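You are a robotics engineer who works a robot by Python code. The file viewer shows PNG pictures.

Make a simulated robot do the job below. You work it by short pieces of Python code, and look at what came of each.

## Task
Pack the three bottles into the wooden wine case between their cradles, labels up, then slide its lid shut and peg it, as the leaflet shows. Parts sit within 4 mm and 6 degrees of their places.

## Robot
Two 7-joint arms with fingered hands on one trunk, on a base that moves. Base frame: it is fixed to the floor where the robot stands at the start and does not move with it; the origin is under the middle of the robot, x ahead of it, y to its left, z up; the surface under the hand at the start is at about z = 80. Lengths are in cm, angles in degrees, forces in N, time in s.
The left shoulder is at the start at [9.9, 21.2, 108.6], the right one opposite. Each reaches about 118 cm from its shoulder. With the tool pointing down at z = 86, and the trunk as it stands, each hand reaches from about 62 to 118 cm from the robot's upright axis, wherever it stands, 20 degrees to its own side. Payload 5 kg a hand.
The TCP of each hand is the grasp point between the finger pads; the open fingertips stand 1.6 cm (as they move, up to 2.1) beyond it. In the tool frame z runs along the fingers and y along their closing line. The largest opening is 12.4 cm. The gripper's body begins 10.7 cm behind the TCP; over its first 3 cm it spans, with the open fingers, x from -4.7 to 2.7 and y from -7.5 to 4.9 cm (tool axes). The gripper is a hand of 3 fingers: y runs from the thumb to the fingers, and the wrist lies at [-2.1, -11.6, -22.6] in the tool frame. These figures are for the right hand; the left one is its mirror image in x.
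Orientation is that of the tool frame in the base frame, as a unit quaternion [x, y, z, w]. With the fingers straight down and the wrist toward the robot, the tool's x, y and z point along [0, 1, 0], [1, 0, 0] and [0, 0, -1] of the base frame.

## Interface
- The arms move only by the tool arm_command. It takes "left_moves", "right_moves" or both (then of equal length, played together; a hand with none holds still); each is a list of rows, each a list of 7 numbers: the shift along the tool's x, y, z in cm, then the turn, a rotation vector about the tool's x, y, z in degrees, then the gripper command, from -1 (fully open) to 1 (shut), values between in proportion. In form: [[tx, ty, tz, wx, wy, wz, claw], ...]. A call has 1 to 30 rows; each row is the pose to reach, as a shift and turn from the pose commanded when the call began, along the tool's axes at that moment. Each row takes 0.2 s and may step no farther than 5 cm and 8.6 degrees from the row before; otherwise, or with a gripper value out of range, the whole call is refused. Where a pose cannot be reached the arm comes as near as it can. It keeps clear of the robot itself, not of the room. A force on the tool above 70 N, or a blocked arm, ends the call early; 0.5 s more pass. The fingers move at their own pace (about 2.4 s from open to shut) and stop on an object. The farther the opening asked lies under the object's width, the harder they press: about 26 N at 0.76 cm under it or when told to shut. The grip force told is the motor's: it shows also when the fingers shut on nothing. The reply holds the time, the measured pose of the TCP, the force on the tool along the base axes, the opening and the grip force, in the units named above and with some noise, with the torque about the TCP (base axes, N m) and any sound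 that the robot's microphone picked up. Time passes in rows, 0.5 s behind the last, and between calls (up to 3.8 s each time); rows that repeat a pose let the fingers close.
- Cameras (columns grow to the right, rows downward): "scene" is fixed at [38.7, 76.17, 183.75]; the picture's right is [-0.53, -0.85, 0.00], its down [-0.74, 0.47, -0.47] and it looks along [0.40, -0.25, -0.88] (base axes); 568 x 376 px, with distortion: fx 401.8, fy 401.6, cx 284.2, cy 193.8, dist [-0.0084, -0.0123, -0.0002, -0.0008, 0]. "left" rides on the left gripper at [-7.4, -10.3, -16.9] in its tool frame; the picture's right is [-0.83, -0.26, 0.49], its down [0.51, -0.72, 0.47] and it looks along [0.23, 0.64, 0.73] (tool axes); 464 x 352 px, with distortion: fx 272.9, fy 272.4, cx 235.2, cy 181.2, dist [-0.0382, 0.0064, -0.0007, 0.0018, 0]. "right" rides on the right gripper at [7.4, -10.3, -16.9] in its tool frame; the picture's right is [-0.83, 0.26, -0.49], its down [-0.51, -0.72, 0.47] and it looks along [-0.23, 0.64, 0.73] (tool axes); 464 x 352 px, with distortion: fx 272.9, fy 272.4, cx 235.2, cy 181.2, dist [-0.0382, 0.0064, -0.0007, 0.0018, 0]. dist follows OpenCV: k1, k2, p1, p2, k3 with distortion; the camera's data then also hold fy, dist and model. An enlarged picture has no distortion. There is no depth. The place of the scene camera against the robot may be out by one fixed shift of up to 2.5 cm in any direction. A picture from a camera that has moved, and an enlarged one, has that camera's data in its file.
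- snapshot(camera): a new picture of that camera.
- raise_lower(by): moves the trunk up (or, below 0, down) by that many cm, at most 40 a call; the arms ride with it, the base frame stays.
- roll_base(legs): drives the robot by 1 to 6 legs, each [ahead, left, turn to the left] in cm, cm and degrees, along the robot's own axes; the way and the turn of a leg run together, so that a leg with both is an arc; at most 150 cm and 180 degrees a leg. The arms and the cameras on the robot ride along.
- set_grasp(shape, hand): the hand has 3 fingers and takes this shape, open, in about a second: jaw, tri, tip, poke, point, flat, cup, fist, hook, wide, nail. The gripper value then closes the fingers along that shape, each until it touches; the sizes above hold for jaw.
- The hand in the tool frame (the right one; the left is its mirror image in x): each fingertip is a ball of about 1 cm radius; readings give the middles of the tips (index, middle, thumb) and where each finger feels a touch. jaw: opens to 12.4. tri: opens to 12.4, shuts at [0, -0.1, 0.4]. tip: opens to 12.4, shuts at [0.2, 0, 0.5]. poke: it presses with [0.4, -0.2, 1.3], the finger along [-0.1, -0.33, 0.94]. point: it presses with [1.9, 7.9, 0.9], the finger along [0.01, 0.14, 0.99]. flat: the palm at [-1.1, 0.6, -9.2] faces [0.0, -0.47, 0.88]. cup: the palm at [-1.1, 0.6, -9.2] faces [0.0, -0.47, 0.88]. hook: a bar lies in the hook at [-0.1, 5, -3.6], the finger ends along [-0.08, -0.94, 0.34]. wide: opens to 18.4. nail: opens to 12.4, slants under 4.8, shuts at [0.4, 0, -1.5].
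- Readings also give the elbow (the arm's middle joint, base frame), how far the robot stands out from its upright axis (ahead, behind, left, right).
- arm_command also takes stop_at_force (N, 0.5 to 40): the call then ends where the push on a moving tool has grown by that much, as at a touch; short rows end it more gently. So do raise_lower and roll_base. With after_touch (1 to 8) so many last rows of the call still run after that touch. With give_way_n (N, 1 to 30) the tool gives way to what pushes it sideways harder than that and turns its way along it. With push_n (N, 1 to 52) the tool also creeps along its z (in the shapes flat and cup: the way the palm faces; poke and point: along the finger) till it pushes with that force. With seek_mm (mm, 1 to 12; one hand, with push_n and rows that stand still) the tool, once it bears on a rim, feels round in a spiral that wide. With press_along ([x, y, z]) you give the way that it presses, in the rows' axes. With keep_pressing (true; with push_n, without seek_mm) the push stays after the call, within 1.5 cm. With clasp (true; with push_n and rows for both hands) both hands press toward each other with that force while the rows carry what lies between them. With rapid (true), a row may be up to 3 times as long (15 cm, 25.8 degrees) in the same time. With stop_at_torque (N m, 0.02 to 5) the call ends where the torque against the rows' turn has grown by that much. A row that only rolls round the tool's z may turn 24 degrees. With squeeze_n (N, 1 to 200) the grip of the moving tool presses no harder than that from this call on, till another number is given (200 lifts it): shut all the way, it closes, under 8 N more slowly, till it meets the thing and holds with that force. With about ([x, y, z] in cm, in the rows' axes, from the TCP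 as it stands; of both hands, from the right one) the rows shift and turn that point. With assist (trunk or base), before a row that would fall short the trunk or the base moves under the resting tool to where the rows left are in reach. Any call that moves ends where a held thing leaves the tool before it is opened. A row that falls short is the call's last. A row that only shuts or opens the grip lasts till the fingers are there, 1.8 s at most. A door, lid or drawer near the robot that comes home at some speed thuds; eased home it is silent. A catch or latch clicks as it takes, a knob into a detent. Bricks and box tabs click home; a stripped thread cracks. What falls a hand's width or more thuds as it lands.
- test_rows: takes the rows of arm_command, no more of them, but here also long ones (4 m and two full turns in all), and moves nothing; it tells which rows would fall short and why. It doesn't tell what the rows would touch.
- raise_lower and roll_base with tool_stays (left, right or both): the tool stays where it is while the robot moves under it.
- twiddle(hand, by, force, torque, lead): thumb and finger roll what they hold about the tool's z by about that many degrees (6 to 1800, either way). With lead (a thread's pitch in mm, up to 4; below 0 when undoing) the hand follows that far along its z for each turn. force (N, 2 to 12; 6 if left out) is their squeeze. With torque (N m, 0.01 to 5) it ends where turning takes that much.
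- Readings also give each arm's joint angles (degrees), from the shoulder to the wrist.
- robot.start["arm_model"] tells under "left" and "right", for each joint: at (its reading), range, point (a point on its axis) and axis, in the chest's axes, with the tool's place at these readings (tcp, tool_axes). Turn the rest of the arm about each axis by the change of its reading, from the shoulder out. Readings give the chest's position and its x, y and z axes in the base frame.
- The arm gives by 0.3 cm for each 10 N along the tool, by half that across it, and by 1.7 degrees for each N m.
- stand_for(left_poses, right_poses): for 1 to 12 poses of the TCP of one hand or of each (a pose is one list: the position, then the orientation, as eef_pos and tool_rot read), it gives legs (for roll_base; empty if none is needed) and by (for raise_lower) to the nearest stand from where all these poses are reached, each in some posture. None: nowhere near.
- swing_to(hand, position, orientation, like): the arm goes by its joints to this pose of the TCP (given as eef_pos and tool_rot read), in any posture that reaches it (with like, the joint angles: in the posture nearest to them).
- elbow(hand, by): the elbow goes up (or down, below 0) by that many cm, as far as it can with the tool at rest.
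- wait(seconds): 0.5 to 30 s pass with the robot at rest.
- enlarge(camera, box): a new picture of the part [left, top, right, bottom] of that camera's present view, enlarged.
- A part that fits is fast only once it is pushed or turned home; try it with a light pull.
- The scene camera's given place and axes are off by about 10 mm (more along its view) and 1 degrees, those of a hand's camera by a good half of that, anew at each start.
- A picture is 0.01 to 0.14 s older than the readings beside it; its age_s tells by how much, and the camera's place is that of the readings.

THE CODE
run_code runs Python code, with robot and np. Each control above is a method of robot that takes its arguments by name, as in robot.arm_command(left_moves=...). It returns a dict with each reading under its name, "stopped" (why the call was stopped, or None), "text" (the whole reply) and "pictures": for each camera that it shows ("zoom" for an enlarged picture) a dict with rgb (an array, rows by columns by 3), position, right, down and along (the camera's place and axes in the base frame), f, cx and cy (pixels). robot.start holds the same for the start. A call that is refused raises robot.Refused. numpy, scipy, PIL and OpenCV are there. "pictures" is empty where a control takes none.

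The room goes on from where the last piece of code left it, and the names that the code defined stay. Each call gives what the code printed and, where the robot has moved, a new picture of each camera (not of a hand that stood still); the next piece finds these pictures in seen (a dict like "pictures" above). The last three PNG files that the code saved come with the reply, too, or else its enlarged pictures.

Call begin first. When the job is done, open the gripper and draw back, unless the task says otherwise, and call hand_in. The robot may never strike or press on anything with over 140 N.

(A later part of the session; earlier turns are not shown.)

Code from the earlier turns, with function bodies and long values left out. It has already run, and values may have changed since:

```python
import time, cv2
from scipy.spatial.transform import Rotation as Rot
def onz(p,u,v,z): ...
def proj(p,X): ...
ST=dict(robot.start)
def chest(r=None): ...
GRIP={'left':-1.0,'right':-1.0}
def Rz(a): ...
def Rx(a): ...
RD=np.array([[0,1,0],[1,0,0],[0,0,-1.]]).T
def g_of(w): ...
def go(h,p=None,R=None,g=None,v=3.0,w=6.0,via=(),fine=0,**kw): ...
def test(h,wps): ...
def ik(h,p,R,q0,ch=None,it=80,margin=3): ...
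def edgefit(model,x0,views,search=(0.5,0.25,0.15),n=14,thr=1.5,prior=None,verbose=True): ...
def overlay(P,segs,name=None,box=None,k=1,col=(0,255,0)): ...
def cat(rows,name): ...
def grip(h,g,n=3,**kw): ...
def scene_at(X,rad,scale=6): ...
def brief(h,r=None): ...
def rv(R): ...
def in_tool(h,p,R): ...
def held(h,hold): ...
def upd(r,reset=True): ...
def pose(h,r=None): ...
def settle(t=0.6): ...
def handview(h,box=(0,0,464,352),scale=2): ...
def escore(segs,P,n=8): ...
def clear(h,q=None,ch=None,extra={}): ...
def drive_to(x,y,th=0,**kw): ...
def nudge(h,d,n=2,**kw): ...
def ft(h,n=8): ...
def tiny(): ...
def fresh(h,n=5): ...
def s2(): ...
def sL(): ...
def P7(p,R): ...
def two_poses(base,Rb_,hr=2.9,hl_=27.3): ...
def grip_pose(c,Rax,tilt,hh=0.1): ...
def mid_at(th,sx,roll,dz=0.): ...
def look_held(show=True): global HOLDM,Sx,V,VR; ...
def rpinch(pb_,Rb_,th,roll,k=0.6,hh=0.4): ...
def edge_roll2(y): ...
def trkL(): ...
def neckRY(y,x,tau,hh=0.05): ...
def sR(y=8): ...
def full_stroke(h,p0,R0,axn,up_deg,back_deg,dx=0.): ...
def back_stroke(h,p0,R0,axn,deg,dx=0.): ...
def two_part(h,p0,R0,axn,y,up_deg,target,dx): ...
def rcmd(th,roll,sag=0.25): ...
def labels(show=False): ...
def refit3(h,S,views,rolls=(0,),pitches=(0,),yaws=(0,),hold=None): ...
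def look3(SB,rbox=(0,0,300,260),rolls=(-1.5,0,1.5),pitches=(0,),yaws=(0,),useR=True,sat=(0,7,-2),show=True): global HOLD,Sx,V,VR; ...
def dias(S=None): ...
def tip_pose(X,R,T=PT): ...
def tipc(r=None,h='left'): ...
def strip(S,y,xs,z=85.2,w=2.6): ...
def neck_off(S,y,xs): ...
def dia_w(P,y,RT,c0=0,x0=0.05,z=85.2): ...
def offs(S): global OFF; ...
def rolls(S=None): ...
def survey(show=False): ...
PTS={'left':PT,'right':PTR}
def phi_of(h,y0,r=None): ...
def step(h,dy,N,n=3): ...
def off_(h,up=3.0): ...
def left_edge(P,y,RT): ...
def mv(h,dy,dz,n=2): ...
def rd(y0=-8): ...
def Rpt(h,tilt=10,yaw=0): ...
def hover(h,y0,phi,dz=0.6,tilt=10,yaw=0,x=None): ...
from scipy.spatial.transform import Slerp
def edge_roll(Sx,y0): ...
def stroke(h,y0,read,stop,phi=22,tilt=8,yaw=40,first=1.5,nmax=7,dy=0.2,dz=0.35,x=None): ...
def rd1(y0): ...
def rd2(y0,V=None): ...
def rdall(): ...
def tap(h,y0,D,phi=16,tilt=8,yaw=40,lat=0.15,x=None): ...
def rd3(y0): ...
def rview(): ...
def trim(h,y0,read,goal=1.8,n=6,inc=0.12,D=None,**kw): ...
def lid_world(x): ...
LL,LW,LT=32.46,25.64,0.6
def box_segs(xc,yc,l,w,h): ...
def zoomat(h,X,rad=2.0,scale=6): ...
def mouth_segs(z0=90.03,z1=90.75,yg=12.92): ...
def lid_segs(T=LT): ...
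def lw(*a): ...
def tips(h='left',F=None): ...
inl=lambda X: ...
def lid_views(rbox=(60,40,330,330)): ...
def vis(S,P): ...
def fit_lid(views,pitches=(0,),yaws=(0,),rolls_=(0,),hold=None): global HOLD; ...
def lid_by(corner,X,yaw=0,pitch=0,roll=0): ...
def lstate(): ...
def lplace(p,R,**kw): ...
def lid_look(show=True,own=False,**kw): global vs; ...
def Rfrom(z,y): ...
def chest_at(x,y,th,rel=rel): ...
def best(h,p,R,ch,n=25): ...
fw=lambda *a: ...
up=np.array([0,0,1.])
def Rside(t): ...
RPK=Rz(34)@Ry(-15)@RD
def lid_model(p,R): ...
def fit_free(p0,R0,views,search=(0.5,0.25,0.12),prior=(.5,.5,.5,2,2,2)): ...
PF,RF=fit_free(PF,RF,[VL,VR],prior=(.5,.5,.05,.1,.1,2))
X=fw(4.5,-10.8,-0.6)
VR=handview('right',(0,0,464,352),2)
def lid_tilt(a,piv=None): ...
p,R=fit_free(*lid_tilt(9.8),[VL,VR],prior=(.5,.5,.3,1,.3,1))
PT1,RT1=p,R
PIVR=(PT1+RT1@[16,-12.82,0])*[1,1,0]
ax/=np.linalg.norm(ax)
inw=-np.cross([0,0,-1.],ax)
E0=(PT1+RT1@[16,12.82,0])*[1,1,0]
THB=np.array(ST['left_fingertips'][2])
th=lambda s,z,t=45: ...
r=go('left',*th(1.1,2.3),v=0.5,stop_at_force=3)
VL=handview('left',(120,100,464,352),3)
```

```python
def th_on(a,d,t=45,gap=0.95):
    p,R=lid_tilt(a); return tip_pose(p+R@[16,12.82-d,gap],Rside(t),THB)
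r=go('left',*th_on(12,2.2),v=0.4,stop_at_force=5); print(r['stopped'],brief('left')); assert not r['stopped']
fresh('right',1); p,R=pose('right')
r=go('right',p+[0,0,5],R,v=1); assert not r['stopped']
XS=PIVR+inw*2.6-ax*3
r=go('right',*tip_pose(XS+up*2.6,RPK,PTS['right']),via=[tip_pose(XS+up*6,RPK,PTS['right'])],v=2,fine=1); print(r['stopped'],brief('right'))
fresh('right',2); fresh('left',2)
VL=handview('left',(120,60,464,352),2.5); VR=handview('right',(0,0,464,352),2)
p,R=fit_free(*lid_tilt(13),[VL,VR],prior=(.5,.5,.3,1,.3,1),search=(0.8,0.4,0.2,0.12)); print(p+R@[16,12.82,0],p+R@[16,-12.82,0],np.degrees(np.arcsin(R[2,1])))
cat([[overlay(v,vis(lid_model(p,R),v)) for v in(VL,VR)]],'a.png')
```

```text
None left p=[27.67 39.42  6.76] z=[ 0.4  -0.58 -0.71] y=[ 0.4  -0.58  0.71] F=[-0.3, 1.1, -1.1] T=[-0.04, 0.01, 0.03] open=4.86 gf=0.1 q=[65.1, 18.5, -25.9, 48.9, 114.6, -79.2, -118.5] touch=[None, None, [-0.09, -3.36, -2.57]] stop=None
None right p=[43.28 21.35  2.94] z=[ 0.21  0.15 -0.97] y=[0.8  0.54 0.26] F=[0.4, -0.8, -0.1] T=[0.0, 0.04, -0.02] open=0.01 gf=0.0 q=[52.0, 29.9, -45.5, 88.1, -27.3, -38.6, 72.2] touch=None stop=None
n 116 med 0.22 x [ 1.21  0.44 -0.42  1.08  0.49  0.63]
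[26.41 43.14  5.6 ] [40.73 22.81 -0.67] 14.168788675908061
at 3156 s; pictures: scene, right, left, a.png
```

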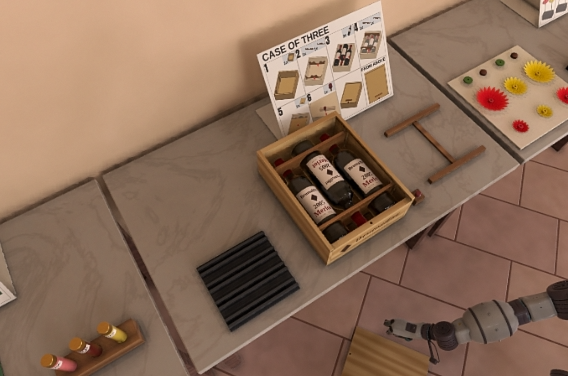

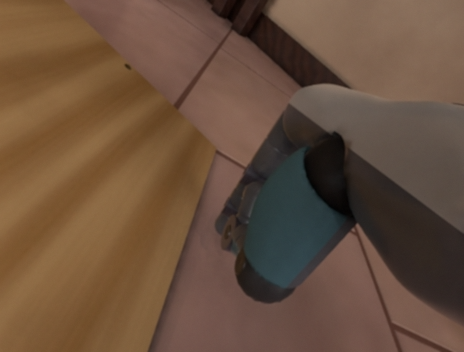

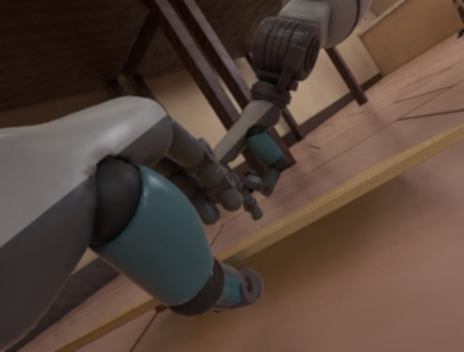

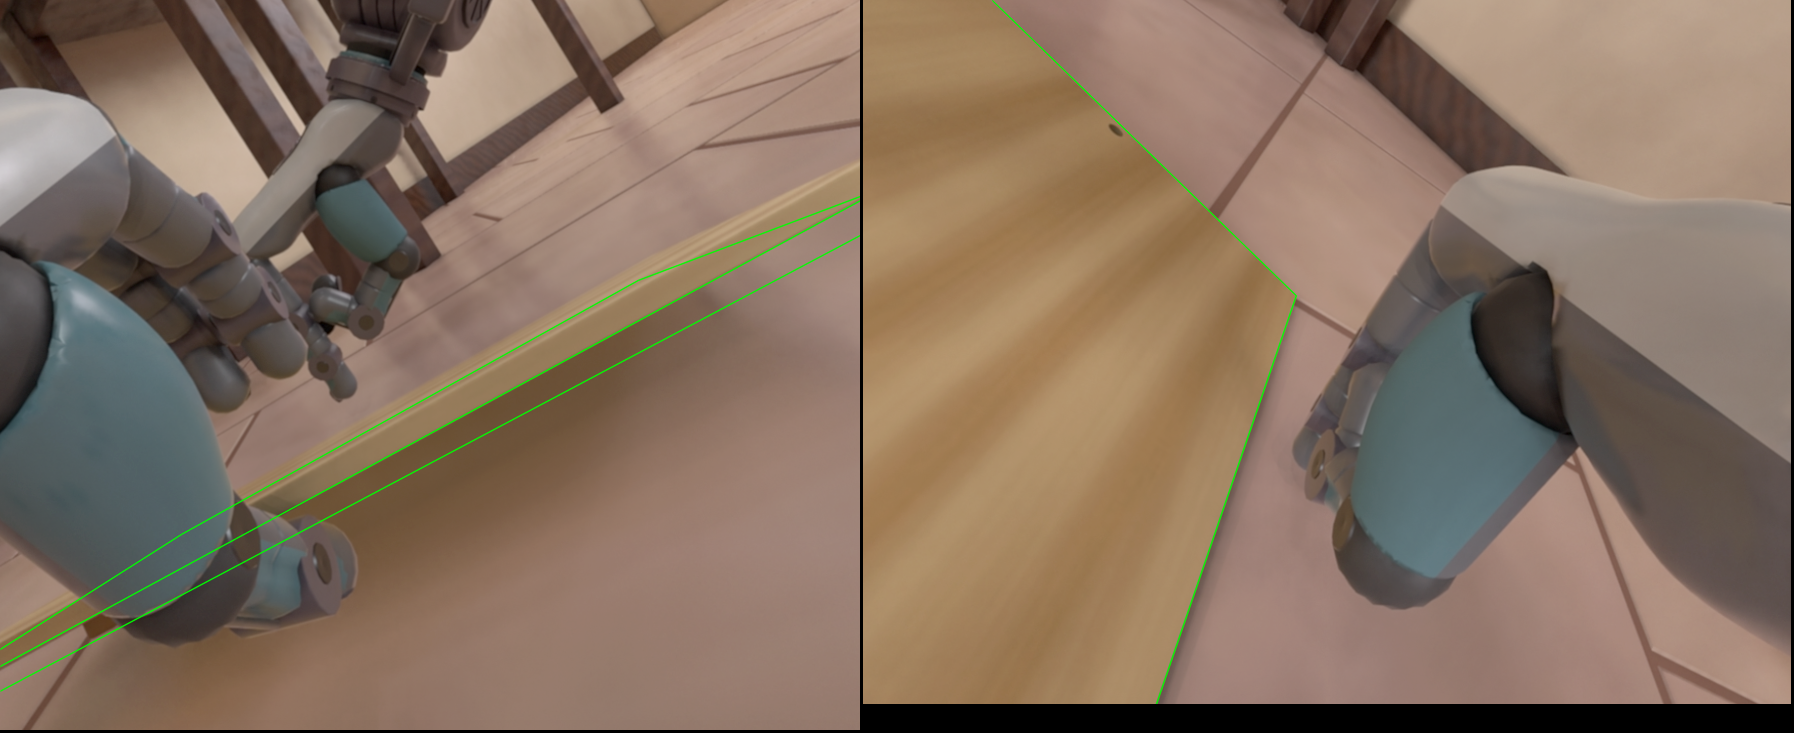

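```python
A_=onz(VR,1296-863,296,0.6); B_=onz(VR,1158-863,703,0.6); d_=(B_-A_)/np.linalg.norm(B_-A_)
print(A_,B_,d_,ax,'old corner',PIVR-ax*16,'shift out',(A_-(PIVR-ax*16))@inw,'along',(A_-(PIVR-ax*16))@ax)
ax=d_; inw=-np.cross([0,0,-1.],ax); PIVR=(A_+ax*16-inw*0.15)*[1,1,0]
XS=PIVR+inw*1.35-ax*1
r=go('right',*tip_pose(XS+up*2.4,RPK,PTS['right']),v=1,fine=1); assert not r['stopped']
r=go('right',*tip_pose(XS+up*0.8,RPK,PTS['right']),v=0.3,stop_at_force=2); print(r['stopped'],brief('right'))
fresh('left',2)
path=[th_on(a,d) for a,d in((16,2.3),(22,2.5),(28,2.8),(34,3.3))]
r=go('left',*th_on(40,3.8),via=path,v=0.6,stop_at_force=5); print(r['stopped'],brief('left'))
fresh('left',2); fresh('right',2)
VL=handview('left',(0,0,464,352),2); VR=handview('right',(0,0,464,352),2)
cat([[overlay(v,vis(lid_model(*lid_tilt(40)),v)) for v in(VL,VR)]],'a.png')
```

```text
[52.85 31.31  0.6 ] [34.24 18.24  0.6 ] [-0.82 -0.58  0.  ] [-0.82 -0.57 -0.  ] old corner [52.62 31.3   0.  ] shift out 0.11844381784331406 along -0.19839534608486364
STOPPED: stopped in row 8 (right hand): the force on the tool changed by as much as was asked; the commanded pose now lies on the row's line, as far along as the tool got
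stopped in row 8 (right hand): the force on the tool changed by as much as was asked; the commanded pose now lies on the row's line, as far along as the tool got right p=[41.34 21.2   1.39] z=[ 0.21  0.15 -0.97] y=[0.8  0.54 0.26] F=[1.0, 0.0, 1.1] T=[0.04, -0.03, 0.0] open=0.01 gf=0.0 q=[50.3, 28.6, -45.4, 87.2, -30.8, -38.0, 74.2] touch=[[0.75, 0.57, 1.53], None, None] stop=stopped in row 8 (right hand): the force on the tool changed by as much as was asked; the commanded pose now lies on the row's line, as far along as the tool got
None left p=[31.03 34.56 16.06] z=[ 0.4  -0.58 -0.71] y=[ 0.41 -0.58  0.71] F=[-0.5, 0.4, 0.3] T=[-0.01, 0.03, 0.03] open=4.91 gf=0.1 q=[60.3, 21.0, -26.7, 71.0, 112.0, -70.2, -103.2] touch=[None, None, [0.03, -2.64, 0.28]] stop=None
at 3171 s; pictures: scene, right, left, a.png
```

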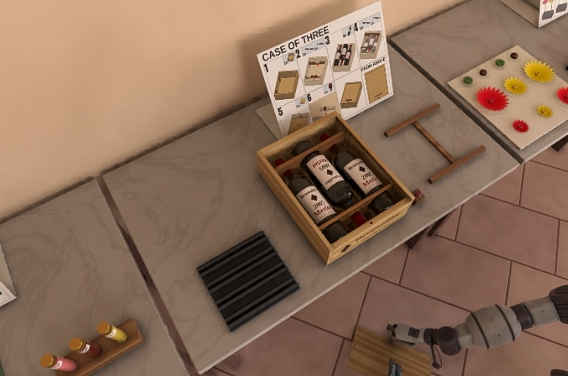

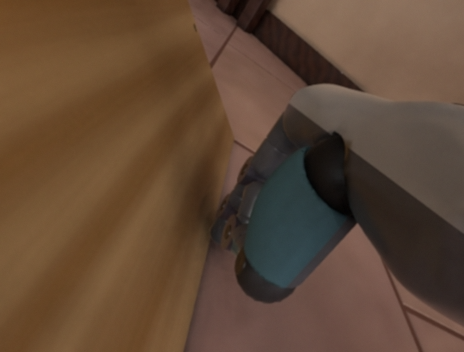

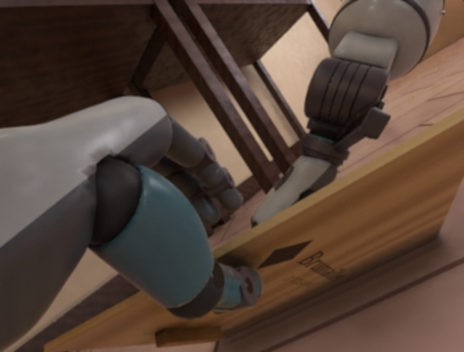

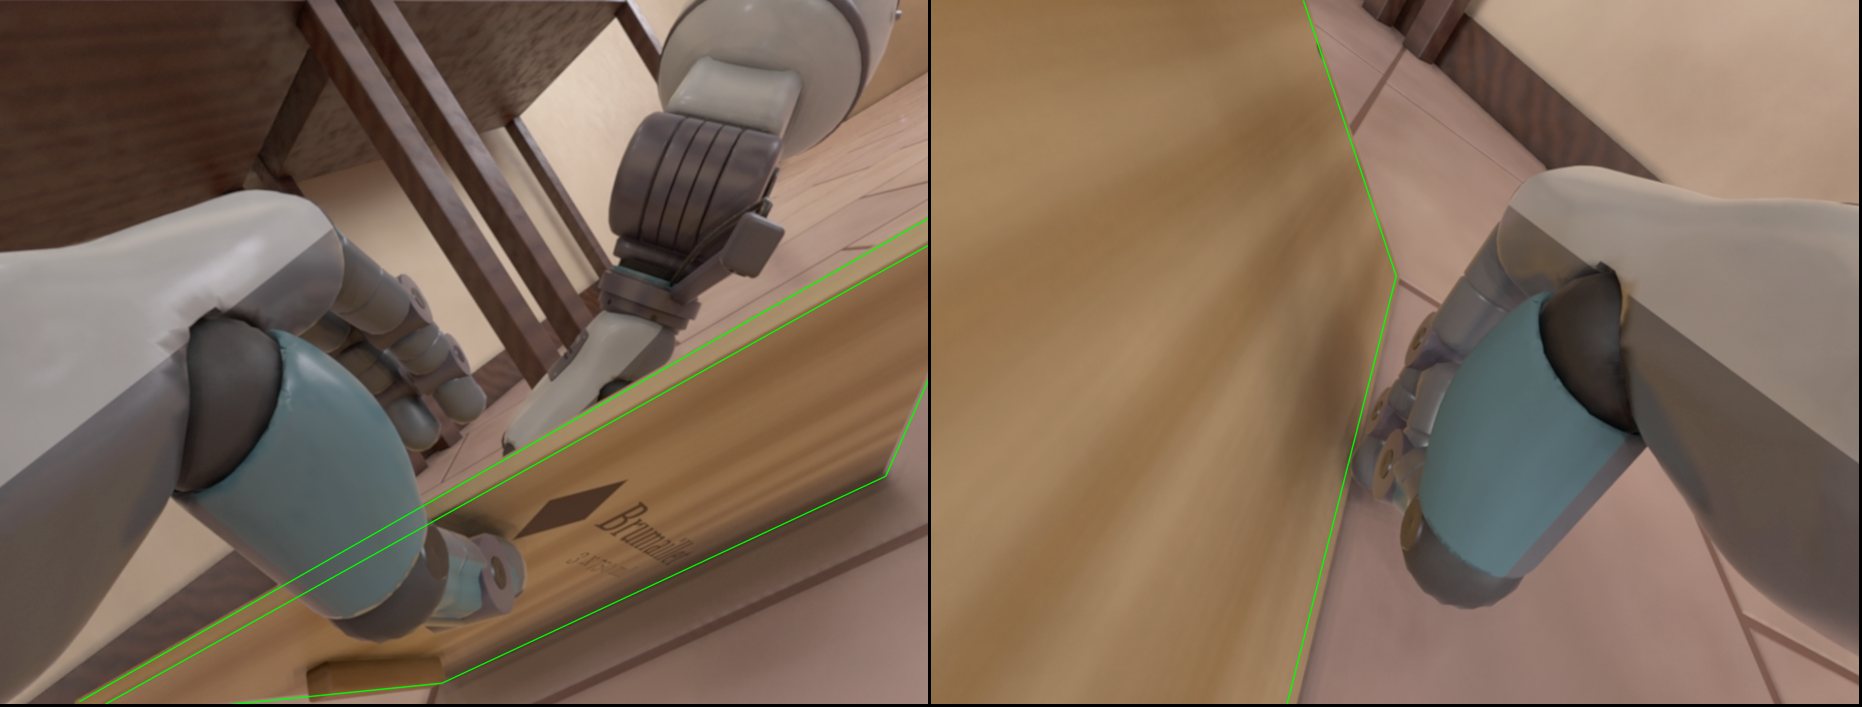

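```python
p45,R45_=lid_tilt(45)
PGL=p45+R45_@[16,12.82-5.5+0.4,-0.3]
r=go('left',PGL,Rside(45),v=0.4,stop_at_force=5); print(r['stopped'],brief('left')); assert not r['stopped']
r=grip('left',g_of(2.0),5,squeeze_n=200); print(brief('left'))
r=grip('left',1,6); print(brief('left'),ST['left_fingertips'],ft('left',2))
fresh('left',2)
VL=handview('left',(0,0,464,352),2); VR=handview('right',(0,0,464,352),2)
cat([[overlay(v,vis(lid_model(*lid_tilt(45)),v)) for v in(VL,VR)]],'a.png')
HOLD=in_tool('left',p45,R45_)
```

```text
None left p=[31.44 33.92 14.77] z=[ 0.41 -0.58 -0.71] y=[ 0.41 -0.58  0.71] F=[0.2, 0.9, -1.2] T=[0.02, 0.01, 0.0] open=4.91 gf=0.1 q=[60.7, 19.8, -26.9, 69.0, 111.7, -70.3, -104.5] touch=[None, None, [-0.01, -2.73, 0.3]] stop=None
left p=[31.4  33.88 14.77] z=[ 0.41 -0.58 -0.71] y=[ 0.41 -0.58  0.71] F=[-0.76, 1.13, -0.2] T=[0.02, 0.02, 0.0] open=1.78 gf=0.1 q=[60.7, 19.8, -26.9, 68.9, 111.7, -70.3, -104.5] touch=[None, None, [-0.01, -1.37, 0.33]] stop=stopped in row 5 (left hand): the held thing left the tool; the commanded pose is now the measured one
left p=[31.41 33.89 14.79] z=[ 0.41 -0.58 -0.71] y=[ 0.41 -0.58  0.71] F=[-0.18, 0.86, -0.36] T=[-0.05, -0.01, 0.05] open=0.36 gf=26.0 q=[60.7, 19.8, -26.9, 68.9, 111.8, -70.3, -104.5] touch=[[-0.76, -0.1, 0.39], [1.49, -0.07, 0.38], [-0.03, -0.74, 0.32]] stop=None [[-0.92, 0.63, 0.41], [1.5, 0.69, 0.26], [0.0, -1.39, 0.3]] (array([ 0.23,  0.97, -0.4 ]), array([-0.04,  0.01,  0.03]))
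at 3181 s; pictures: scene, left, a.png
```

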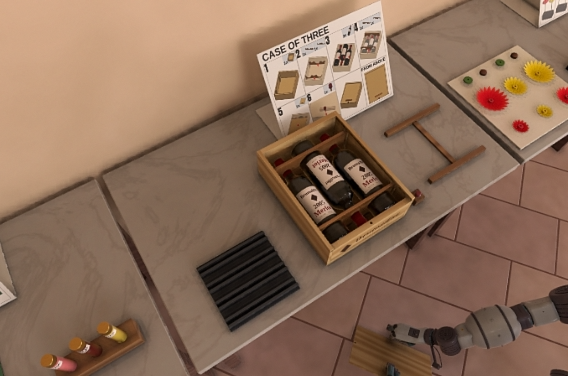

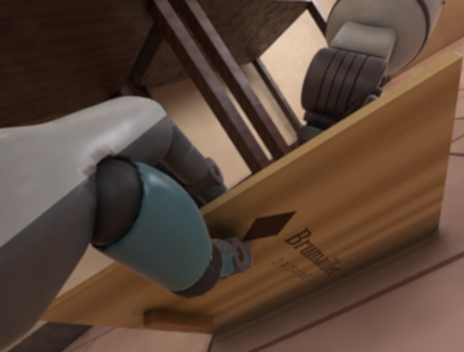

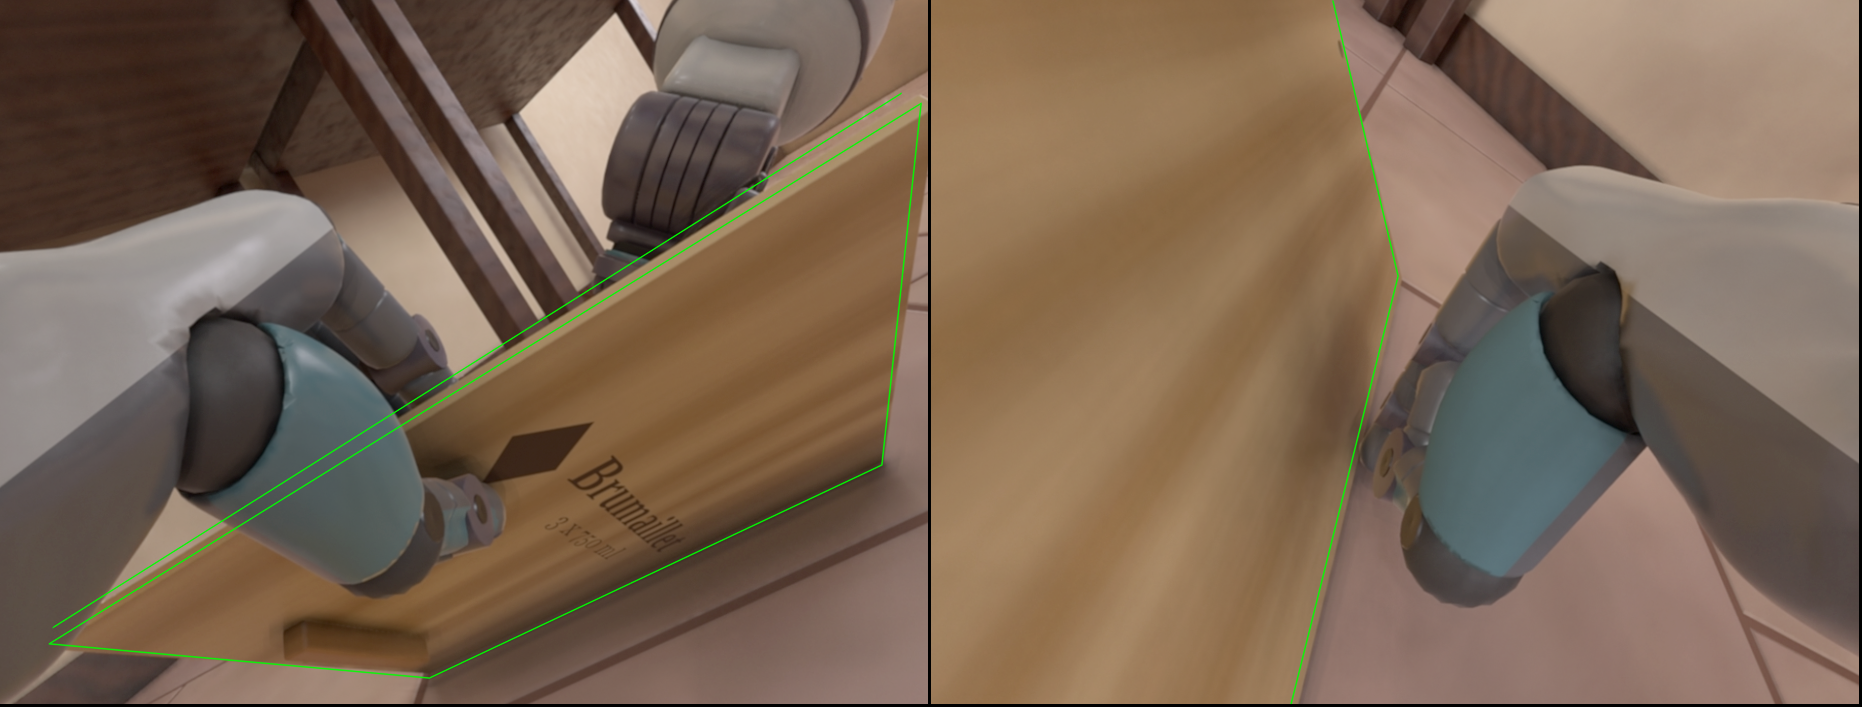

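```python
fresh('right',1); p,R=pose('right')
r=go('right',p+inw*16+up*24-ax*(-2),Rz(34)@RD,via=[(p+inw*2+up*1.5,R),(p+inw*8+up*10,R)],v=2); print(r['stopped'],clear('right'))
fresh('left',2); p,R=pose('left')
r=go('left',p+up*5,R,v=0.7); assert not r['stopped']
def own_fit(show=False,search=(0.8,0.4,0.2,0.12),extra=()):
    global HOLD,VL
    VL=handview('left',(0,0,464,352),2); p0,R0=held('left',HOLD); pt,Rt=pose('left'); piv=pt+Rt@[0,-0.35,0.35]
    def ps(x): Q=Rot.from_rotvec(Rt@np.radians(x[3:])).as_matrix(); return piv+Q@(p0-piv)+Rt@x[:3],Q@R0
    c=[]; vs=[VL,*extra]
    for a in(-10,-5,0,5,10):
        x=edgefit(lambda x:lid_model(*ps(x)),np.r_[0,0,0,a,0,0],vs,search=search,n=16,prior=[.5,.03,.5,5,3,3],verbose=False)
        c.append((sum(escore(vis(lid_model(*ps(x)),P),P,n=16) for P in vs),x))
    c.sort(key=lambda t:-t[0]); p,R=ps(c[0][1]); HOLD=in_tool('left',p,R)
    print(ST['time_s'],[int(t[0]) for t in c[:3]],'step',c[0][1],'pinch at lid',(R.T@(piv-p)).round(2),'normal in tool',HOLD[1][:,2].round(3))
    if show: cat([[overlay(v,vis(lid_model(p,R),v)) for v in vs]],'a.png')
fresh('left',2); print(brief('left'),ft('left',2)); own_fit()
settle(10); fresh('left',2); own_fit(True); print(ST['left_fingertips'])
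```

```text
None {}
left p=[31.51 33.9  19.85] z=[ 0.41 -0.58 -0.71] y=[ 0.41 -0.58  0.71] F=[0.18, -0.01, -2.35] T=[0.08, 0.07, -0.01] open=0.16 gf=26.4 q=[59.7, 22.1, -26.2, 77.3, 110.6, -68.7, -97.7] touch=[[-0.62, -0.09, 0.29], [1.66, 0.04, 0.28], [0.01, -0.65, 0.45]] stop=None (array([ 0.09,  0.28, -2.29]), array([0.06, 0.06, 0.01]))
3191.3 [5638, 5532, 5074] step [ 0.16  0.66  0.64  6.9   1.79 -0.62] pinch at lid [16.19  7.95  0.72] normal in tool [-0.01 -0.99 -0.12]
3202.4 [6966, 6502, 5784] step [-0.14 -0.89 -0.63  5.23 -4.13  2.84] pinch at lid [15.99  7.53 -0.27] normal in tool [ 0.05 -0.98 -0.21]
[[-1.05, 0.54, 0.37], [1.67, 0.71, 0.43], [-0.1, -1.56, 0.29]]
at 3202 s; pictures: scene, right, left, a.png
```

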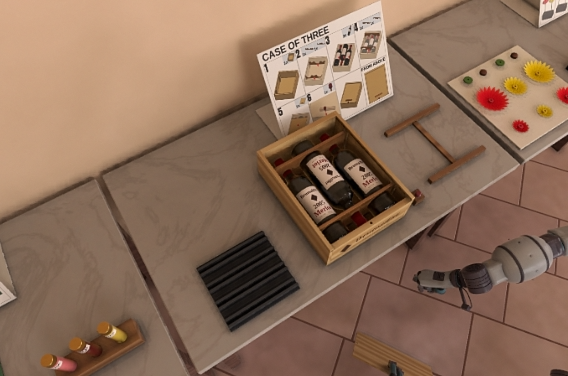

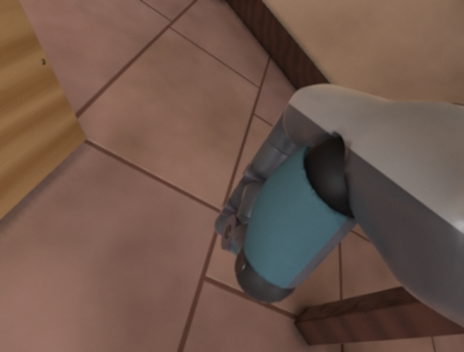

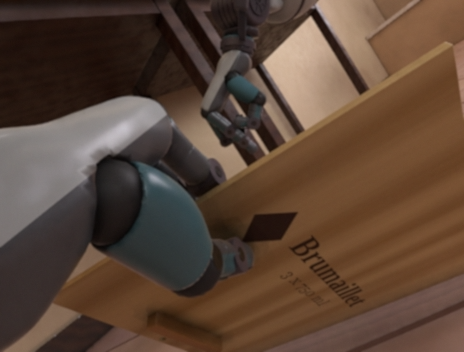

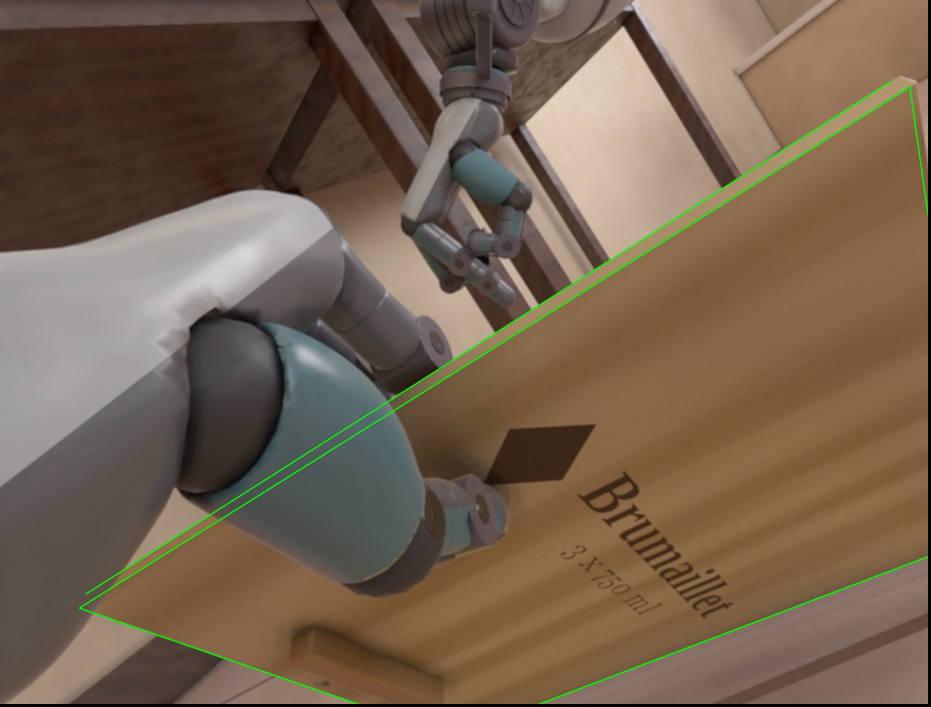

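```python
def dia_px(V):
    g=V['rgb'][...,1].astype(float); p,R=held('left',HOLD)
    # rectify the print face round the diamond
    xs=np.arange(15,25,0.04); ys=np.arange(11.5,3,-0.04); XX,YY=np.meshgrid(xs,ys)
    X=p+np.stack([XX,YY,0*XX],-1)@R.T; uv=proj(V,X.reshape(-1,3)).reshape(*XX.shape,2).astype(np.float32)
    return cv2.remap(V['rgb'],uv[...,0],uv[...,1],cv2.INTER_LINEAR)
A0=VL['rgb'].copy(); settle(10); B0=handview('left',(0,0,464,352),2)['rgb']
def shift(a,b,box):
    l,t,r_,b_=box; f=lambda im:cv2.cvtColor(im[t:b_,l:r_],cv2.COLOR_RGB2GRAY).astype(np.float32); return np.round(cv2.phaseCorrelate(f(a),f(b),cv2.createHanningWindow((r_-l,b_-t),cv2.CV_32F))[0],2)
print('diamond',shift(A0,B0,(505,405,615,495)),'text',shift(A0,B0,(550,460,750,650)),'handle',shift(A0,B0,(270,610,460,703)),ST['time_s'],brief('left'))
tiny()
```

```text
diamond [-2.62  1.11] text [-2.56  0.69] handle [-1.79  2.06] 3212.4 left p=[31.51 33.9  19.85] z=[ 0.41 -0.58 -0.71] y=[ 0.41 -0.58  0.71] F=[0.06, -0.04, -2.3] T=[0.08, 0.09, -0.01] open=0.19 gf=26.2 q=[59.7, 22.1, -26.2, 77.3, 110.6, -68.7, -97.7] touch=[[-0.84, -0.14, 0.31], [1.62, 0.09, 0.21], [0.07, -0.83, 0.46]] stop=None
at 3212 s; pictures: scene, a.png
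```

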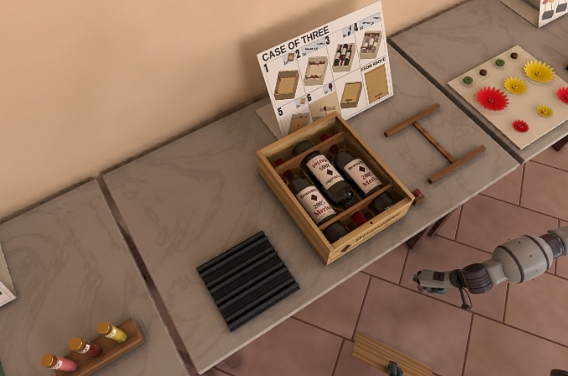

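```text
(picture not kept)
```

```python
p,R=pose('left')
r=go('left',(27,36,42),Rside(0),via=[(p+up*6,Rside(35))],v=1.5,w=3); assert not r['stopped']; print(brief('left'))
r=upd(robot.set_grasp(shape='jaw',hand='right')); GRIP['right']=-1
fresh('right',1)
r=go('right',(36,-6,48),Rz(34)@RD,g=g_of(4),v=3); assert not r['stopped']; print(brief('right'))
r=upd(robot.raise_lower(by=39)); print(r['stopped'],ST['chest position'],ST['trunk travel left (down, up)'])
fresh('left',2); fresh('right',1); print(brief('left'),ST['left_elbow']); print(brief('right'))
own_fit(True)
```

```text
left p=[26.97 36.17 42.13] z=[-0. -0. -1.] y=[ 0.58 -0.82  0.  ] F=[0.2, -1.0, -2.6] T=[-0.03, -0.03, 0.02] open=0.15 gf=25.8 q=[81.3, 38.6, -41.8, 117.0, 74.9, -79.8, -33.2] touch=[[-0.8, -0.31, 0.41], [1.6, -0.11, 0.27], [0.02, -0.8, 0.43]] stop=None
   * right hand out of reach, approached as far as the arm can row 9 (row 9: joint 4 at its end (1 is at the shoulder); short by 1.9 cm and 0.0 degrees)
STOPPED: right hand out of reach, approached as far as the arm can
Traceback (most recent call last):
  File "code312", line 5, in <module>
    r=go('right',(36,-6,48),Rz(34)@RD,g=g_of(4),v=3); assert not r['stopped']; print(brief('right'))
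                                                             ^^^^^^^^^^^^^^^^
AssertionError
at 3221 s; pictures: scene, right, left
```

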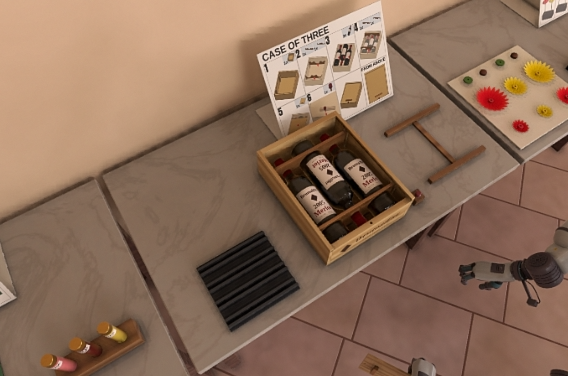

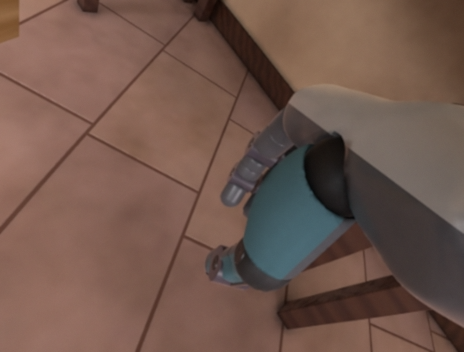

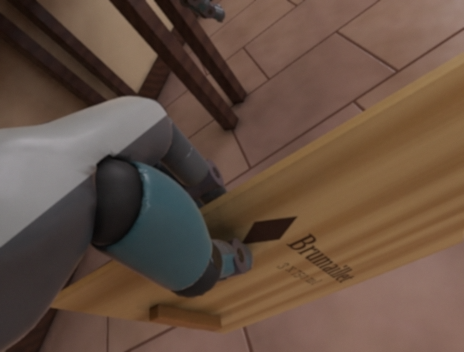

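```python
print(brief('right'),clear('right'))
r=upd(robot.raise_lower(by=39)); print(r['stopped'],ST['chest position'],ST['trunk travel left (down, up)'])
fresh('left',2); fresh('right',1); print(brief('left'),ST['left_elbow']); print(brief('right'))
own_fit(True)
```

```text
right p=[39.62 -2.58 41.79] z=[-0. -0. -1.] y=[ 0.83  0.56 -0.  ] F=[-0.4, 0.0, 0.9] T=[0.0, 0.0, -0.02] open=3.98 gf=0.0 q=[51.7, 91.4, -37.0, 143.9, 24.9, -54.9, 76.1] touch=None stop=right hand out of reach, approached as far as the arm can {}
None [-20.37, -1.8, 121.14] [-39.8, 16.5]
left p=[27.04 36.07 80.92] z=[ 0. -0. -1.] y=[ 0.57 -0.82  0.  ] F=[0.1, -0.03, -2.24] T=[0.02, -0.01, 0.03] open=0.13 gf=25.6 q=[70.8, 33.7, -42.8, 103.2, 77.5, -81.0, -40.1] touch=[[-0.69, -0.32, 0.38], [1.65, -0.12, 0.25], [0.01, -0.79, 0.42]] stop=None [-19.76, 53.04, 90.63]
right p=[39.64 -2.39 80.5 ] z=[-0. -0. -1.] y=[ 0.83  0.56 -0.01] F=[-0.31, 0.19, -0.11] T=[-0.02, 0.03, 0.04] open=3.95 gf=0.0 q=[37.3, 74.3, -26.3, 133.7, 36.5, -64.8, 55.7] touch=None stop=None
3228.2 [5130, 4887, 3933] step [ 0.39  0.01 -0.13 -9.66 -3.07  1.69] pinch at lid [16.37  7.37 -0.31] normal in tool [ 0.09 -0.99 -0.04]
at 3228 s; pictures: scene, right, left, a.png
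```

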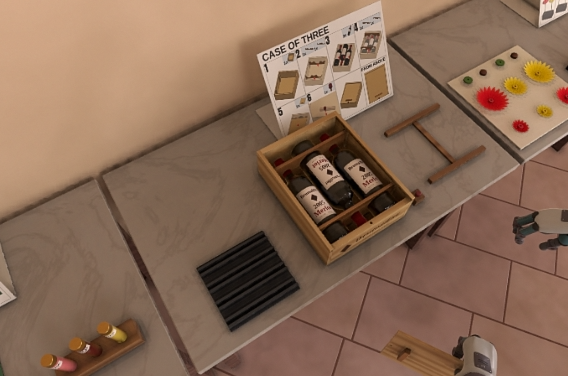

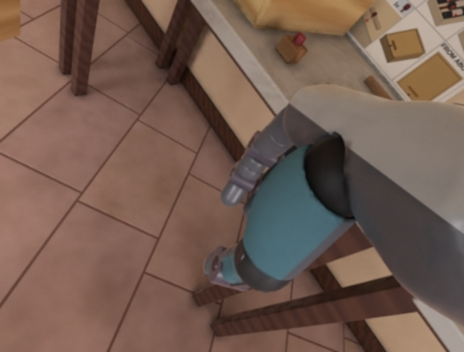

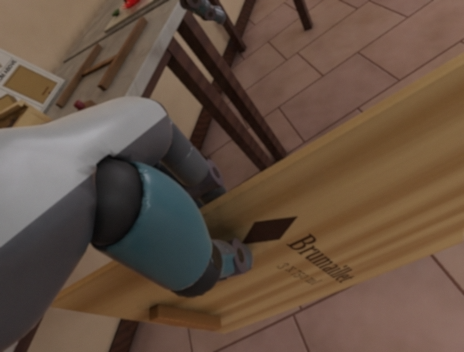

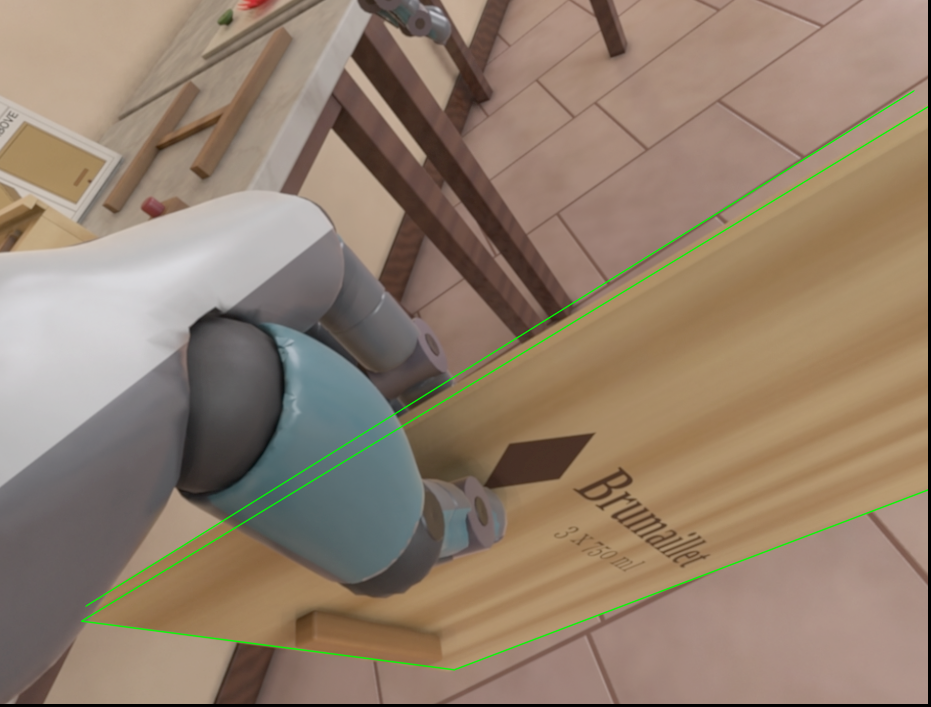

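```python
b=ST['robot x, y, heading']; RB_=Rz(b[2]); rb=lambda *a: np.array([b[0],b[1],0])+RB_@np.array(a,float)
r=go('right',rb(58,-42,100),RB_@RD,v=3); print(r['stopped'],brief('right'))
fresh('left',1)
r=go('left',rb(62,18,104),RB_@RD,v=2,w=4); assert not r['stopped']; print(brief('left'))
cp,cR=chest(); rel=(Rz(-b[2])@(cp-[b[0],b[1],0]),Rz(-b[2])@cR)
RLH=Rfrom((0,-1,0),(0,0,-1)); RRH=Rfrom((0,1,0),(0,0,-1))
def trace(h,wps,q0,ch):
    q=np.array(q0,float); out=[]
    for (pa,Ra),(pb,Rb) in zip(wps[:-1],wps[1:]):
        sl=Slerp([0,1],Rot.from_matrix([Ra,Rb])); oks=True
        for u in np.linspace(0,1,13)[1:]:
            q,ok=ik(h,np.array(pa)*(1-u)+np.array(pb)*u,sl(u).as_matrix(),q,ch); oks&=ok
        print(oks,q.round(0),clear(h,q,ch))
    return q
ch=chest_at(-22,35,0,rel); q0=ST['left_joint angles']
P0=np.array([40,53,104.]); P1=np.array([36,42,97.])
print('A'); trace('left',[(P0,RD),(P0,Rz(80)@RD),((P0+P1)/2,Rx(-45)@Rz(90)@RD),(P1,RLH)],q0,ch)
print('B'); trace('left',[(P0,RD),(P0,Rx(-30)@Rz(45)@RD),((P0+P1)/2,Rx(-60)@Rz(75)@RD),(P1,RLH),(P1,Rx(-15)@RLH),((58,42,90.5),RLH)],q0,ch)
print('right'); qr=ST['right_joint angles']; P2=np.array([36,-7,100.]); P3=np.array([36,14,97.])
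trace('right',[(P2,RD),(P2,Rx(30)@Rz(-45)@RD),((P2+P3)/2,Rx(60)@Rz(-75)@RD),(P3,RRH),((36,26,97),RRH),((58,26,90.5),RRH)],qr,ch)
```

```text
None right p=[45.6  -8.12 99.85] z=[ 0.  0. -1.] y=[0.83 0.56 0.  ] F=[0.8, 0.7, -0.5] T=[0.0, -0.01, 0.02] open=3.95 gf=0.0 q=[44.3, 98.9, -16.1, 131.5, 68.5, -55.5, 48.4] touch=None stop=None
left p=[ 15.68  44.22 103.89] z=[-0.  0. -1.] y=[0.83 0.55 0.  ] F=[-0.4, -0.1, -2.2] T=[0.0, -0.04, 0.0] open=0.13 gf=25.7 q=[82.8, 48.1, -37.0, 134.2, 50.3, -107.2, 57.4] touch=[[-0.84, -0.22, 0.29], [1.63, 0.01, 0.35], [-0.15, -0.74, 0.45]] stop=None
A
True [ 143.   39. -109.  121.   89. -112.  156.] {}
True [132.  57. -99. 124. 100. -80. 155.] {}
True [109.  68. -93. 124. 121. -41. 124.] {}
B
True [  79.   49.  -31.  131.   61. -112.  107.] {}
True [  65.   42.  -19.  128.   77. -106.  136.] {}
True [ 47.  34.  -9. 124.  89. -92. 138.] {}
True [ 40.  29.  -4. 120.  96. -86. 129.] {}
True [ 66.  24. -19.  85.  84. -92. 118.] {'rack': (9.8, 'wrist')}
right
True [ 46.  97. -18. 127.  81. -63.  90.] {}
True [ 50.  76. -14. 122.  96. -81. 116.] {}
True [ 45.  63. -15. 118. 112. -74. 121.] {}
True [ 55.  52. -26. 123. 100. -72. 136.] {}
True [ 72.  35. -34.  85.  96. -80. 118.] {}
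at 3237 s; pictures: scene, right, left
```

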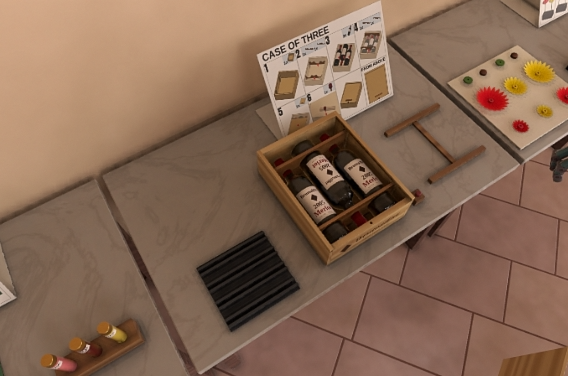

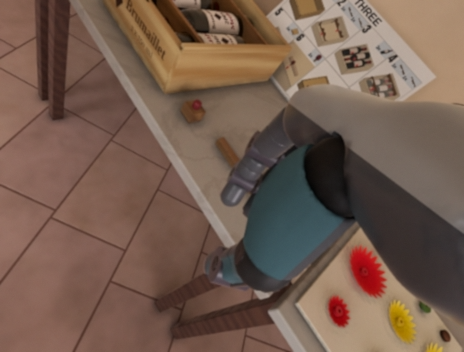

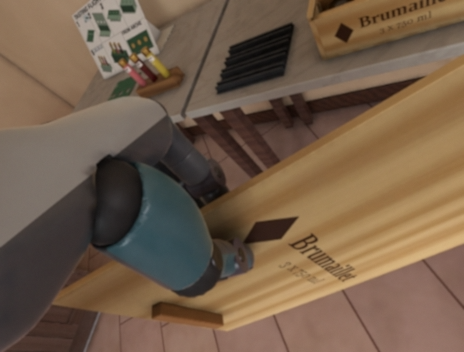

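```python
r=drive_to(-23,35,0,stop_at_force=10); assert not r['stopped']
fresh('left',2); fresh('right',1); print(brief('left')); print(brief('right'))
wl=[((40,62,102),Rx(-25)@Rz(30)@RD),((39,58,100),Rx(-45)@Rz(55)@RD),((38,50,98),Rx(-70)@Rz(80)@RD),((38,43,97),Rx(-12)@RLH)]
print(test('left',wl))
wr=[((38,-10,100),Rx(30)@Rz(-45)@RD),((38,0,98),Rx(60)@Rz(-75)@RD),((38,10,97),RRH)]
print(test('right',wr))
own_fit(False); tiny()
```

```text
drive None [-10.59, 31.5, -0.7] dt 8.699999999999818
left p=[ 51.12  49.37 103.99] z=[ 0.  0. -1.] y=[ 1.   -0.01  0.  ] F=[-0.06, 0.29, -2.27] T=[-0.03, -0.03, 0.01] open=0.19 gf=25.6 q=[82.8, 48.1, -37.0, 134.2, 50.4, -107.3, 57.4] touch=[[-0.88, -0.27, 0.38], [1.51, -0.17, 0.32], [-0.22, -0.82, 0.47]] stop=None
right p=[ 46.53 -10.73  99.84] z=[ 0.  0. -1.] y=[ 1.   -0.01  0.  ] F=[0.16, 0.27, -0.06] T=[0.0, 0.05, -0.03] open=3.95 gf=0.2 q=[44.0, 98.7, -16.3, 131.4, 68.2, -55.5, 48.5] touch=None stop=None
every row is in reach
left fingertips at the last pose, as now bent (base frame): [[39.0, 42.5, 96.6], [36.6, 42.4, 96.3], [38.2, 43.0, 98.6]]
every row is in reach
right fingertips at the last pose, as now bent (base frame): [[38.9, 10.4, 94.1], [36.5, 10.4, 94.1], [38.0, 10.3, 100.1]]
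3247.2 [6396, 6194, 5124] step [-0.71 -0.19 -0.66 -0.55  1.34 -0.03] pinch at lid [15.61  6.75 -0.46] normal in tool [ 0.09 -1.   -0.03]
at 3247 s; pictures: scene, right, left, a.png
```

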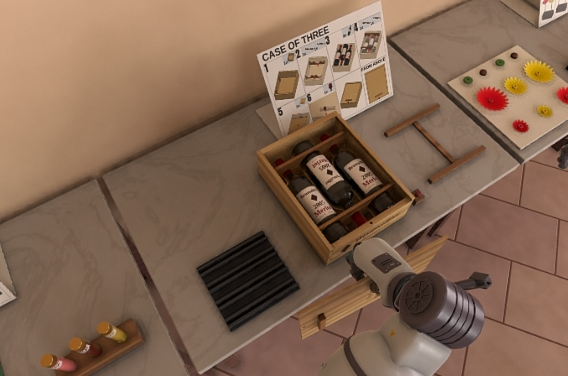

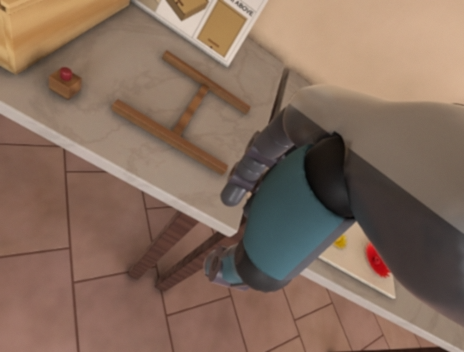

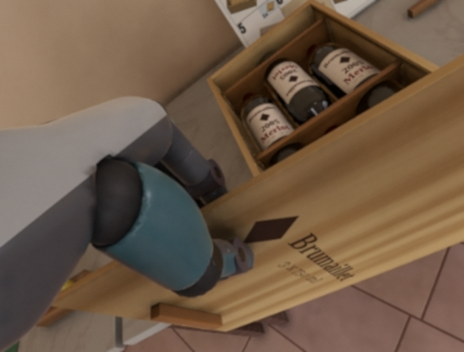

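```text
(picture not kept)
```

```python
r=drive_to(-23,35,0,stop_at_force=10); assert not r['stopped']
fresh('left',2); fresh('right',1); print(brief('left')); print(brief('right'))
wl=[((39,62,102),Rx(-25)@Rz(30)@RD),((38,58,100),Rx(-45)@Rz(55)@RD),((37,50,98),Rx(-70)@Rz(80)@RD),((37,43,97),Rx(-12)@RLH)]
t=test('left',wl); print(t); assert t.startswith('every')
r=go('left',*wl[-1],via=wl[:-1],v=2,w=4); print(r['stopped'],brief('left'))
fresh('left',2); print(ft('left',2),clear('left'))
Sx=scene_at(held('left',HOLD)[0]+[16,0,0],24,5)
own_fit(True,extra=[Sx]); p,R=held('left',HOLD); print(p,rv(R))
```

```text
drive None [-23.06, 35.13, -0.3] dt 3.0
left p=[ 38.79  53.29 103.99] z=[ 0.  0. -1.] y=[ 1. -0.  0.] F=[-0.23, -0.43, -2.18] T=[0.04, -0.03, 0.01] open=0.19 gf=25.8 q=[82.8, 48.1, -37.0, 134.2, 50.4, -107.3, 57.4] touch=[[-0.86, -0.29, 0.35], [1.53, -0.08, 0.32], [-0.21, -0.79, 0.38]] stop=None
right p=[34.51 -6.85 99.76] z=[ 0.  0. -1.] y=[1. 0. 0.] F=[0.04, -0.17, -0.15] T=[-0.01, -0.01, 0.02] open=3.95 gf=0.0 q=[44.0, 98.7, -16.3, 131.4, 68.2, -55.5, 48.5] touch=None stop=None
every row is in reach
left fingertips at the last pose, as now bent (base frame): [[37.8, 42.6, 96.6], [35.4, 42.5, 96.3], [37.0, 43.1, 98.6]]
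None left p=[36.82 43.09 97.09] z=[-0.   -0.98  0.21] y=[ 0.   -0.21 -0.98] F=[-0.3, -0.7, -2.7] T=[0.19, -0.03, -0.01] open=0.09 gf=26.6 q=[44.7, 35.4, -9.8, 117.7, 98.4, -81.7, 129.1] touch=[[-0.79, -0.19, 0.55], [1.57, -0.02, 0.44], [-0.1, -0.77, 0.14]] stop=None
(array([-0.07, -0.05, -2.37]), array([0.18, 0.01, 0.01])) {}
3263.2 [20361, 10893, 9117] step [  0.25   0.45   0.98 -12.53   1.03   0.27] pinch at lid [15.92  7.79 -0.21] normal in tool [ 0.09 -0.98  0.18]
[21.25 34.4  96.52] [-1.68 -5.22  2.15]
at 3263 s; pictures: scene, right, left, a.png
```

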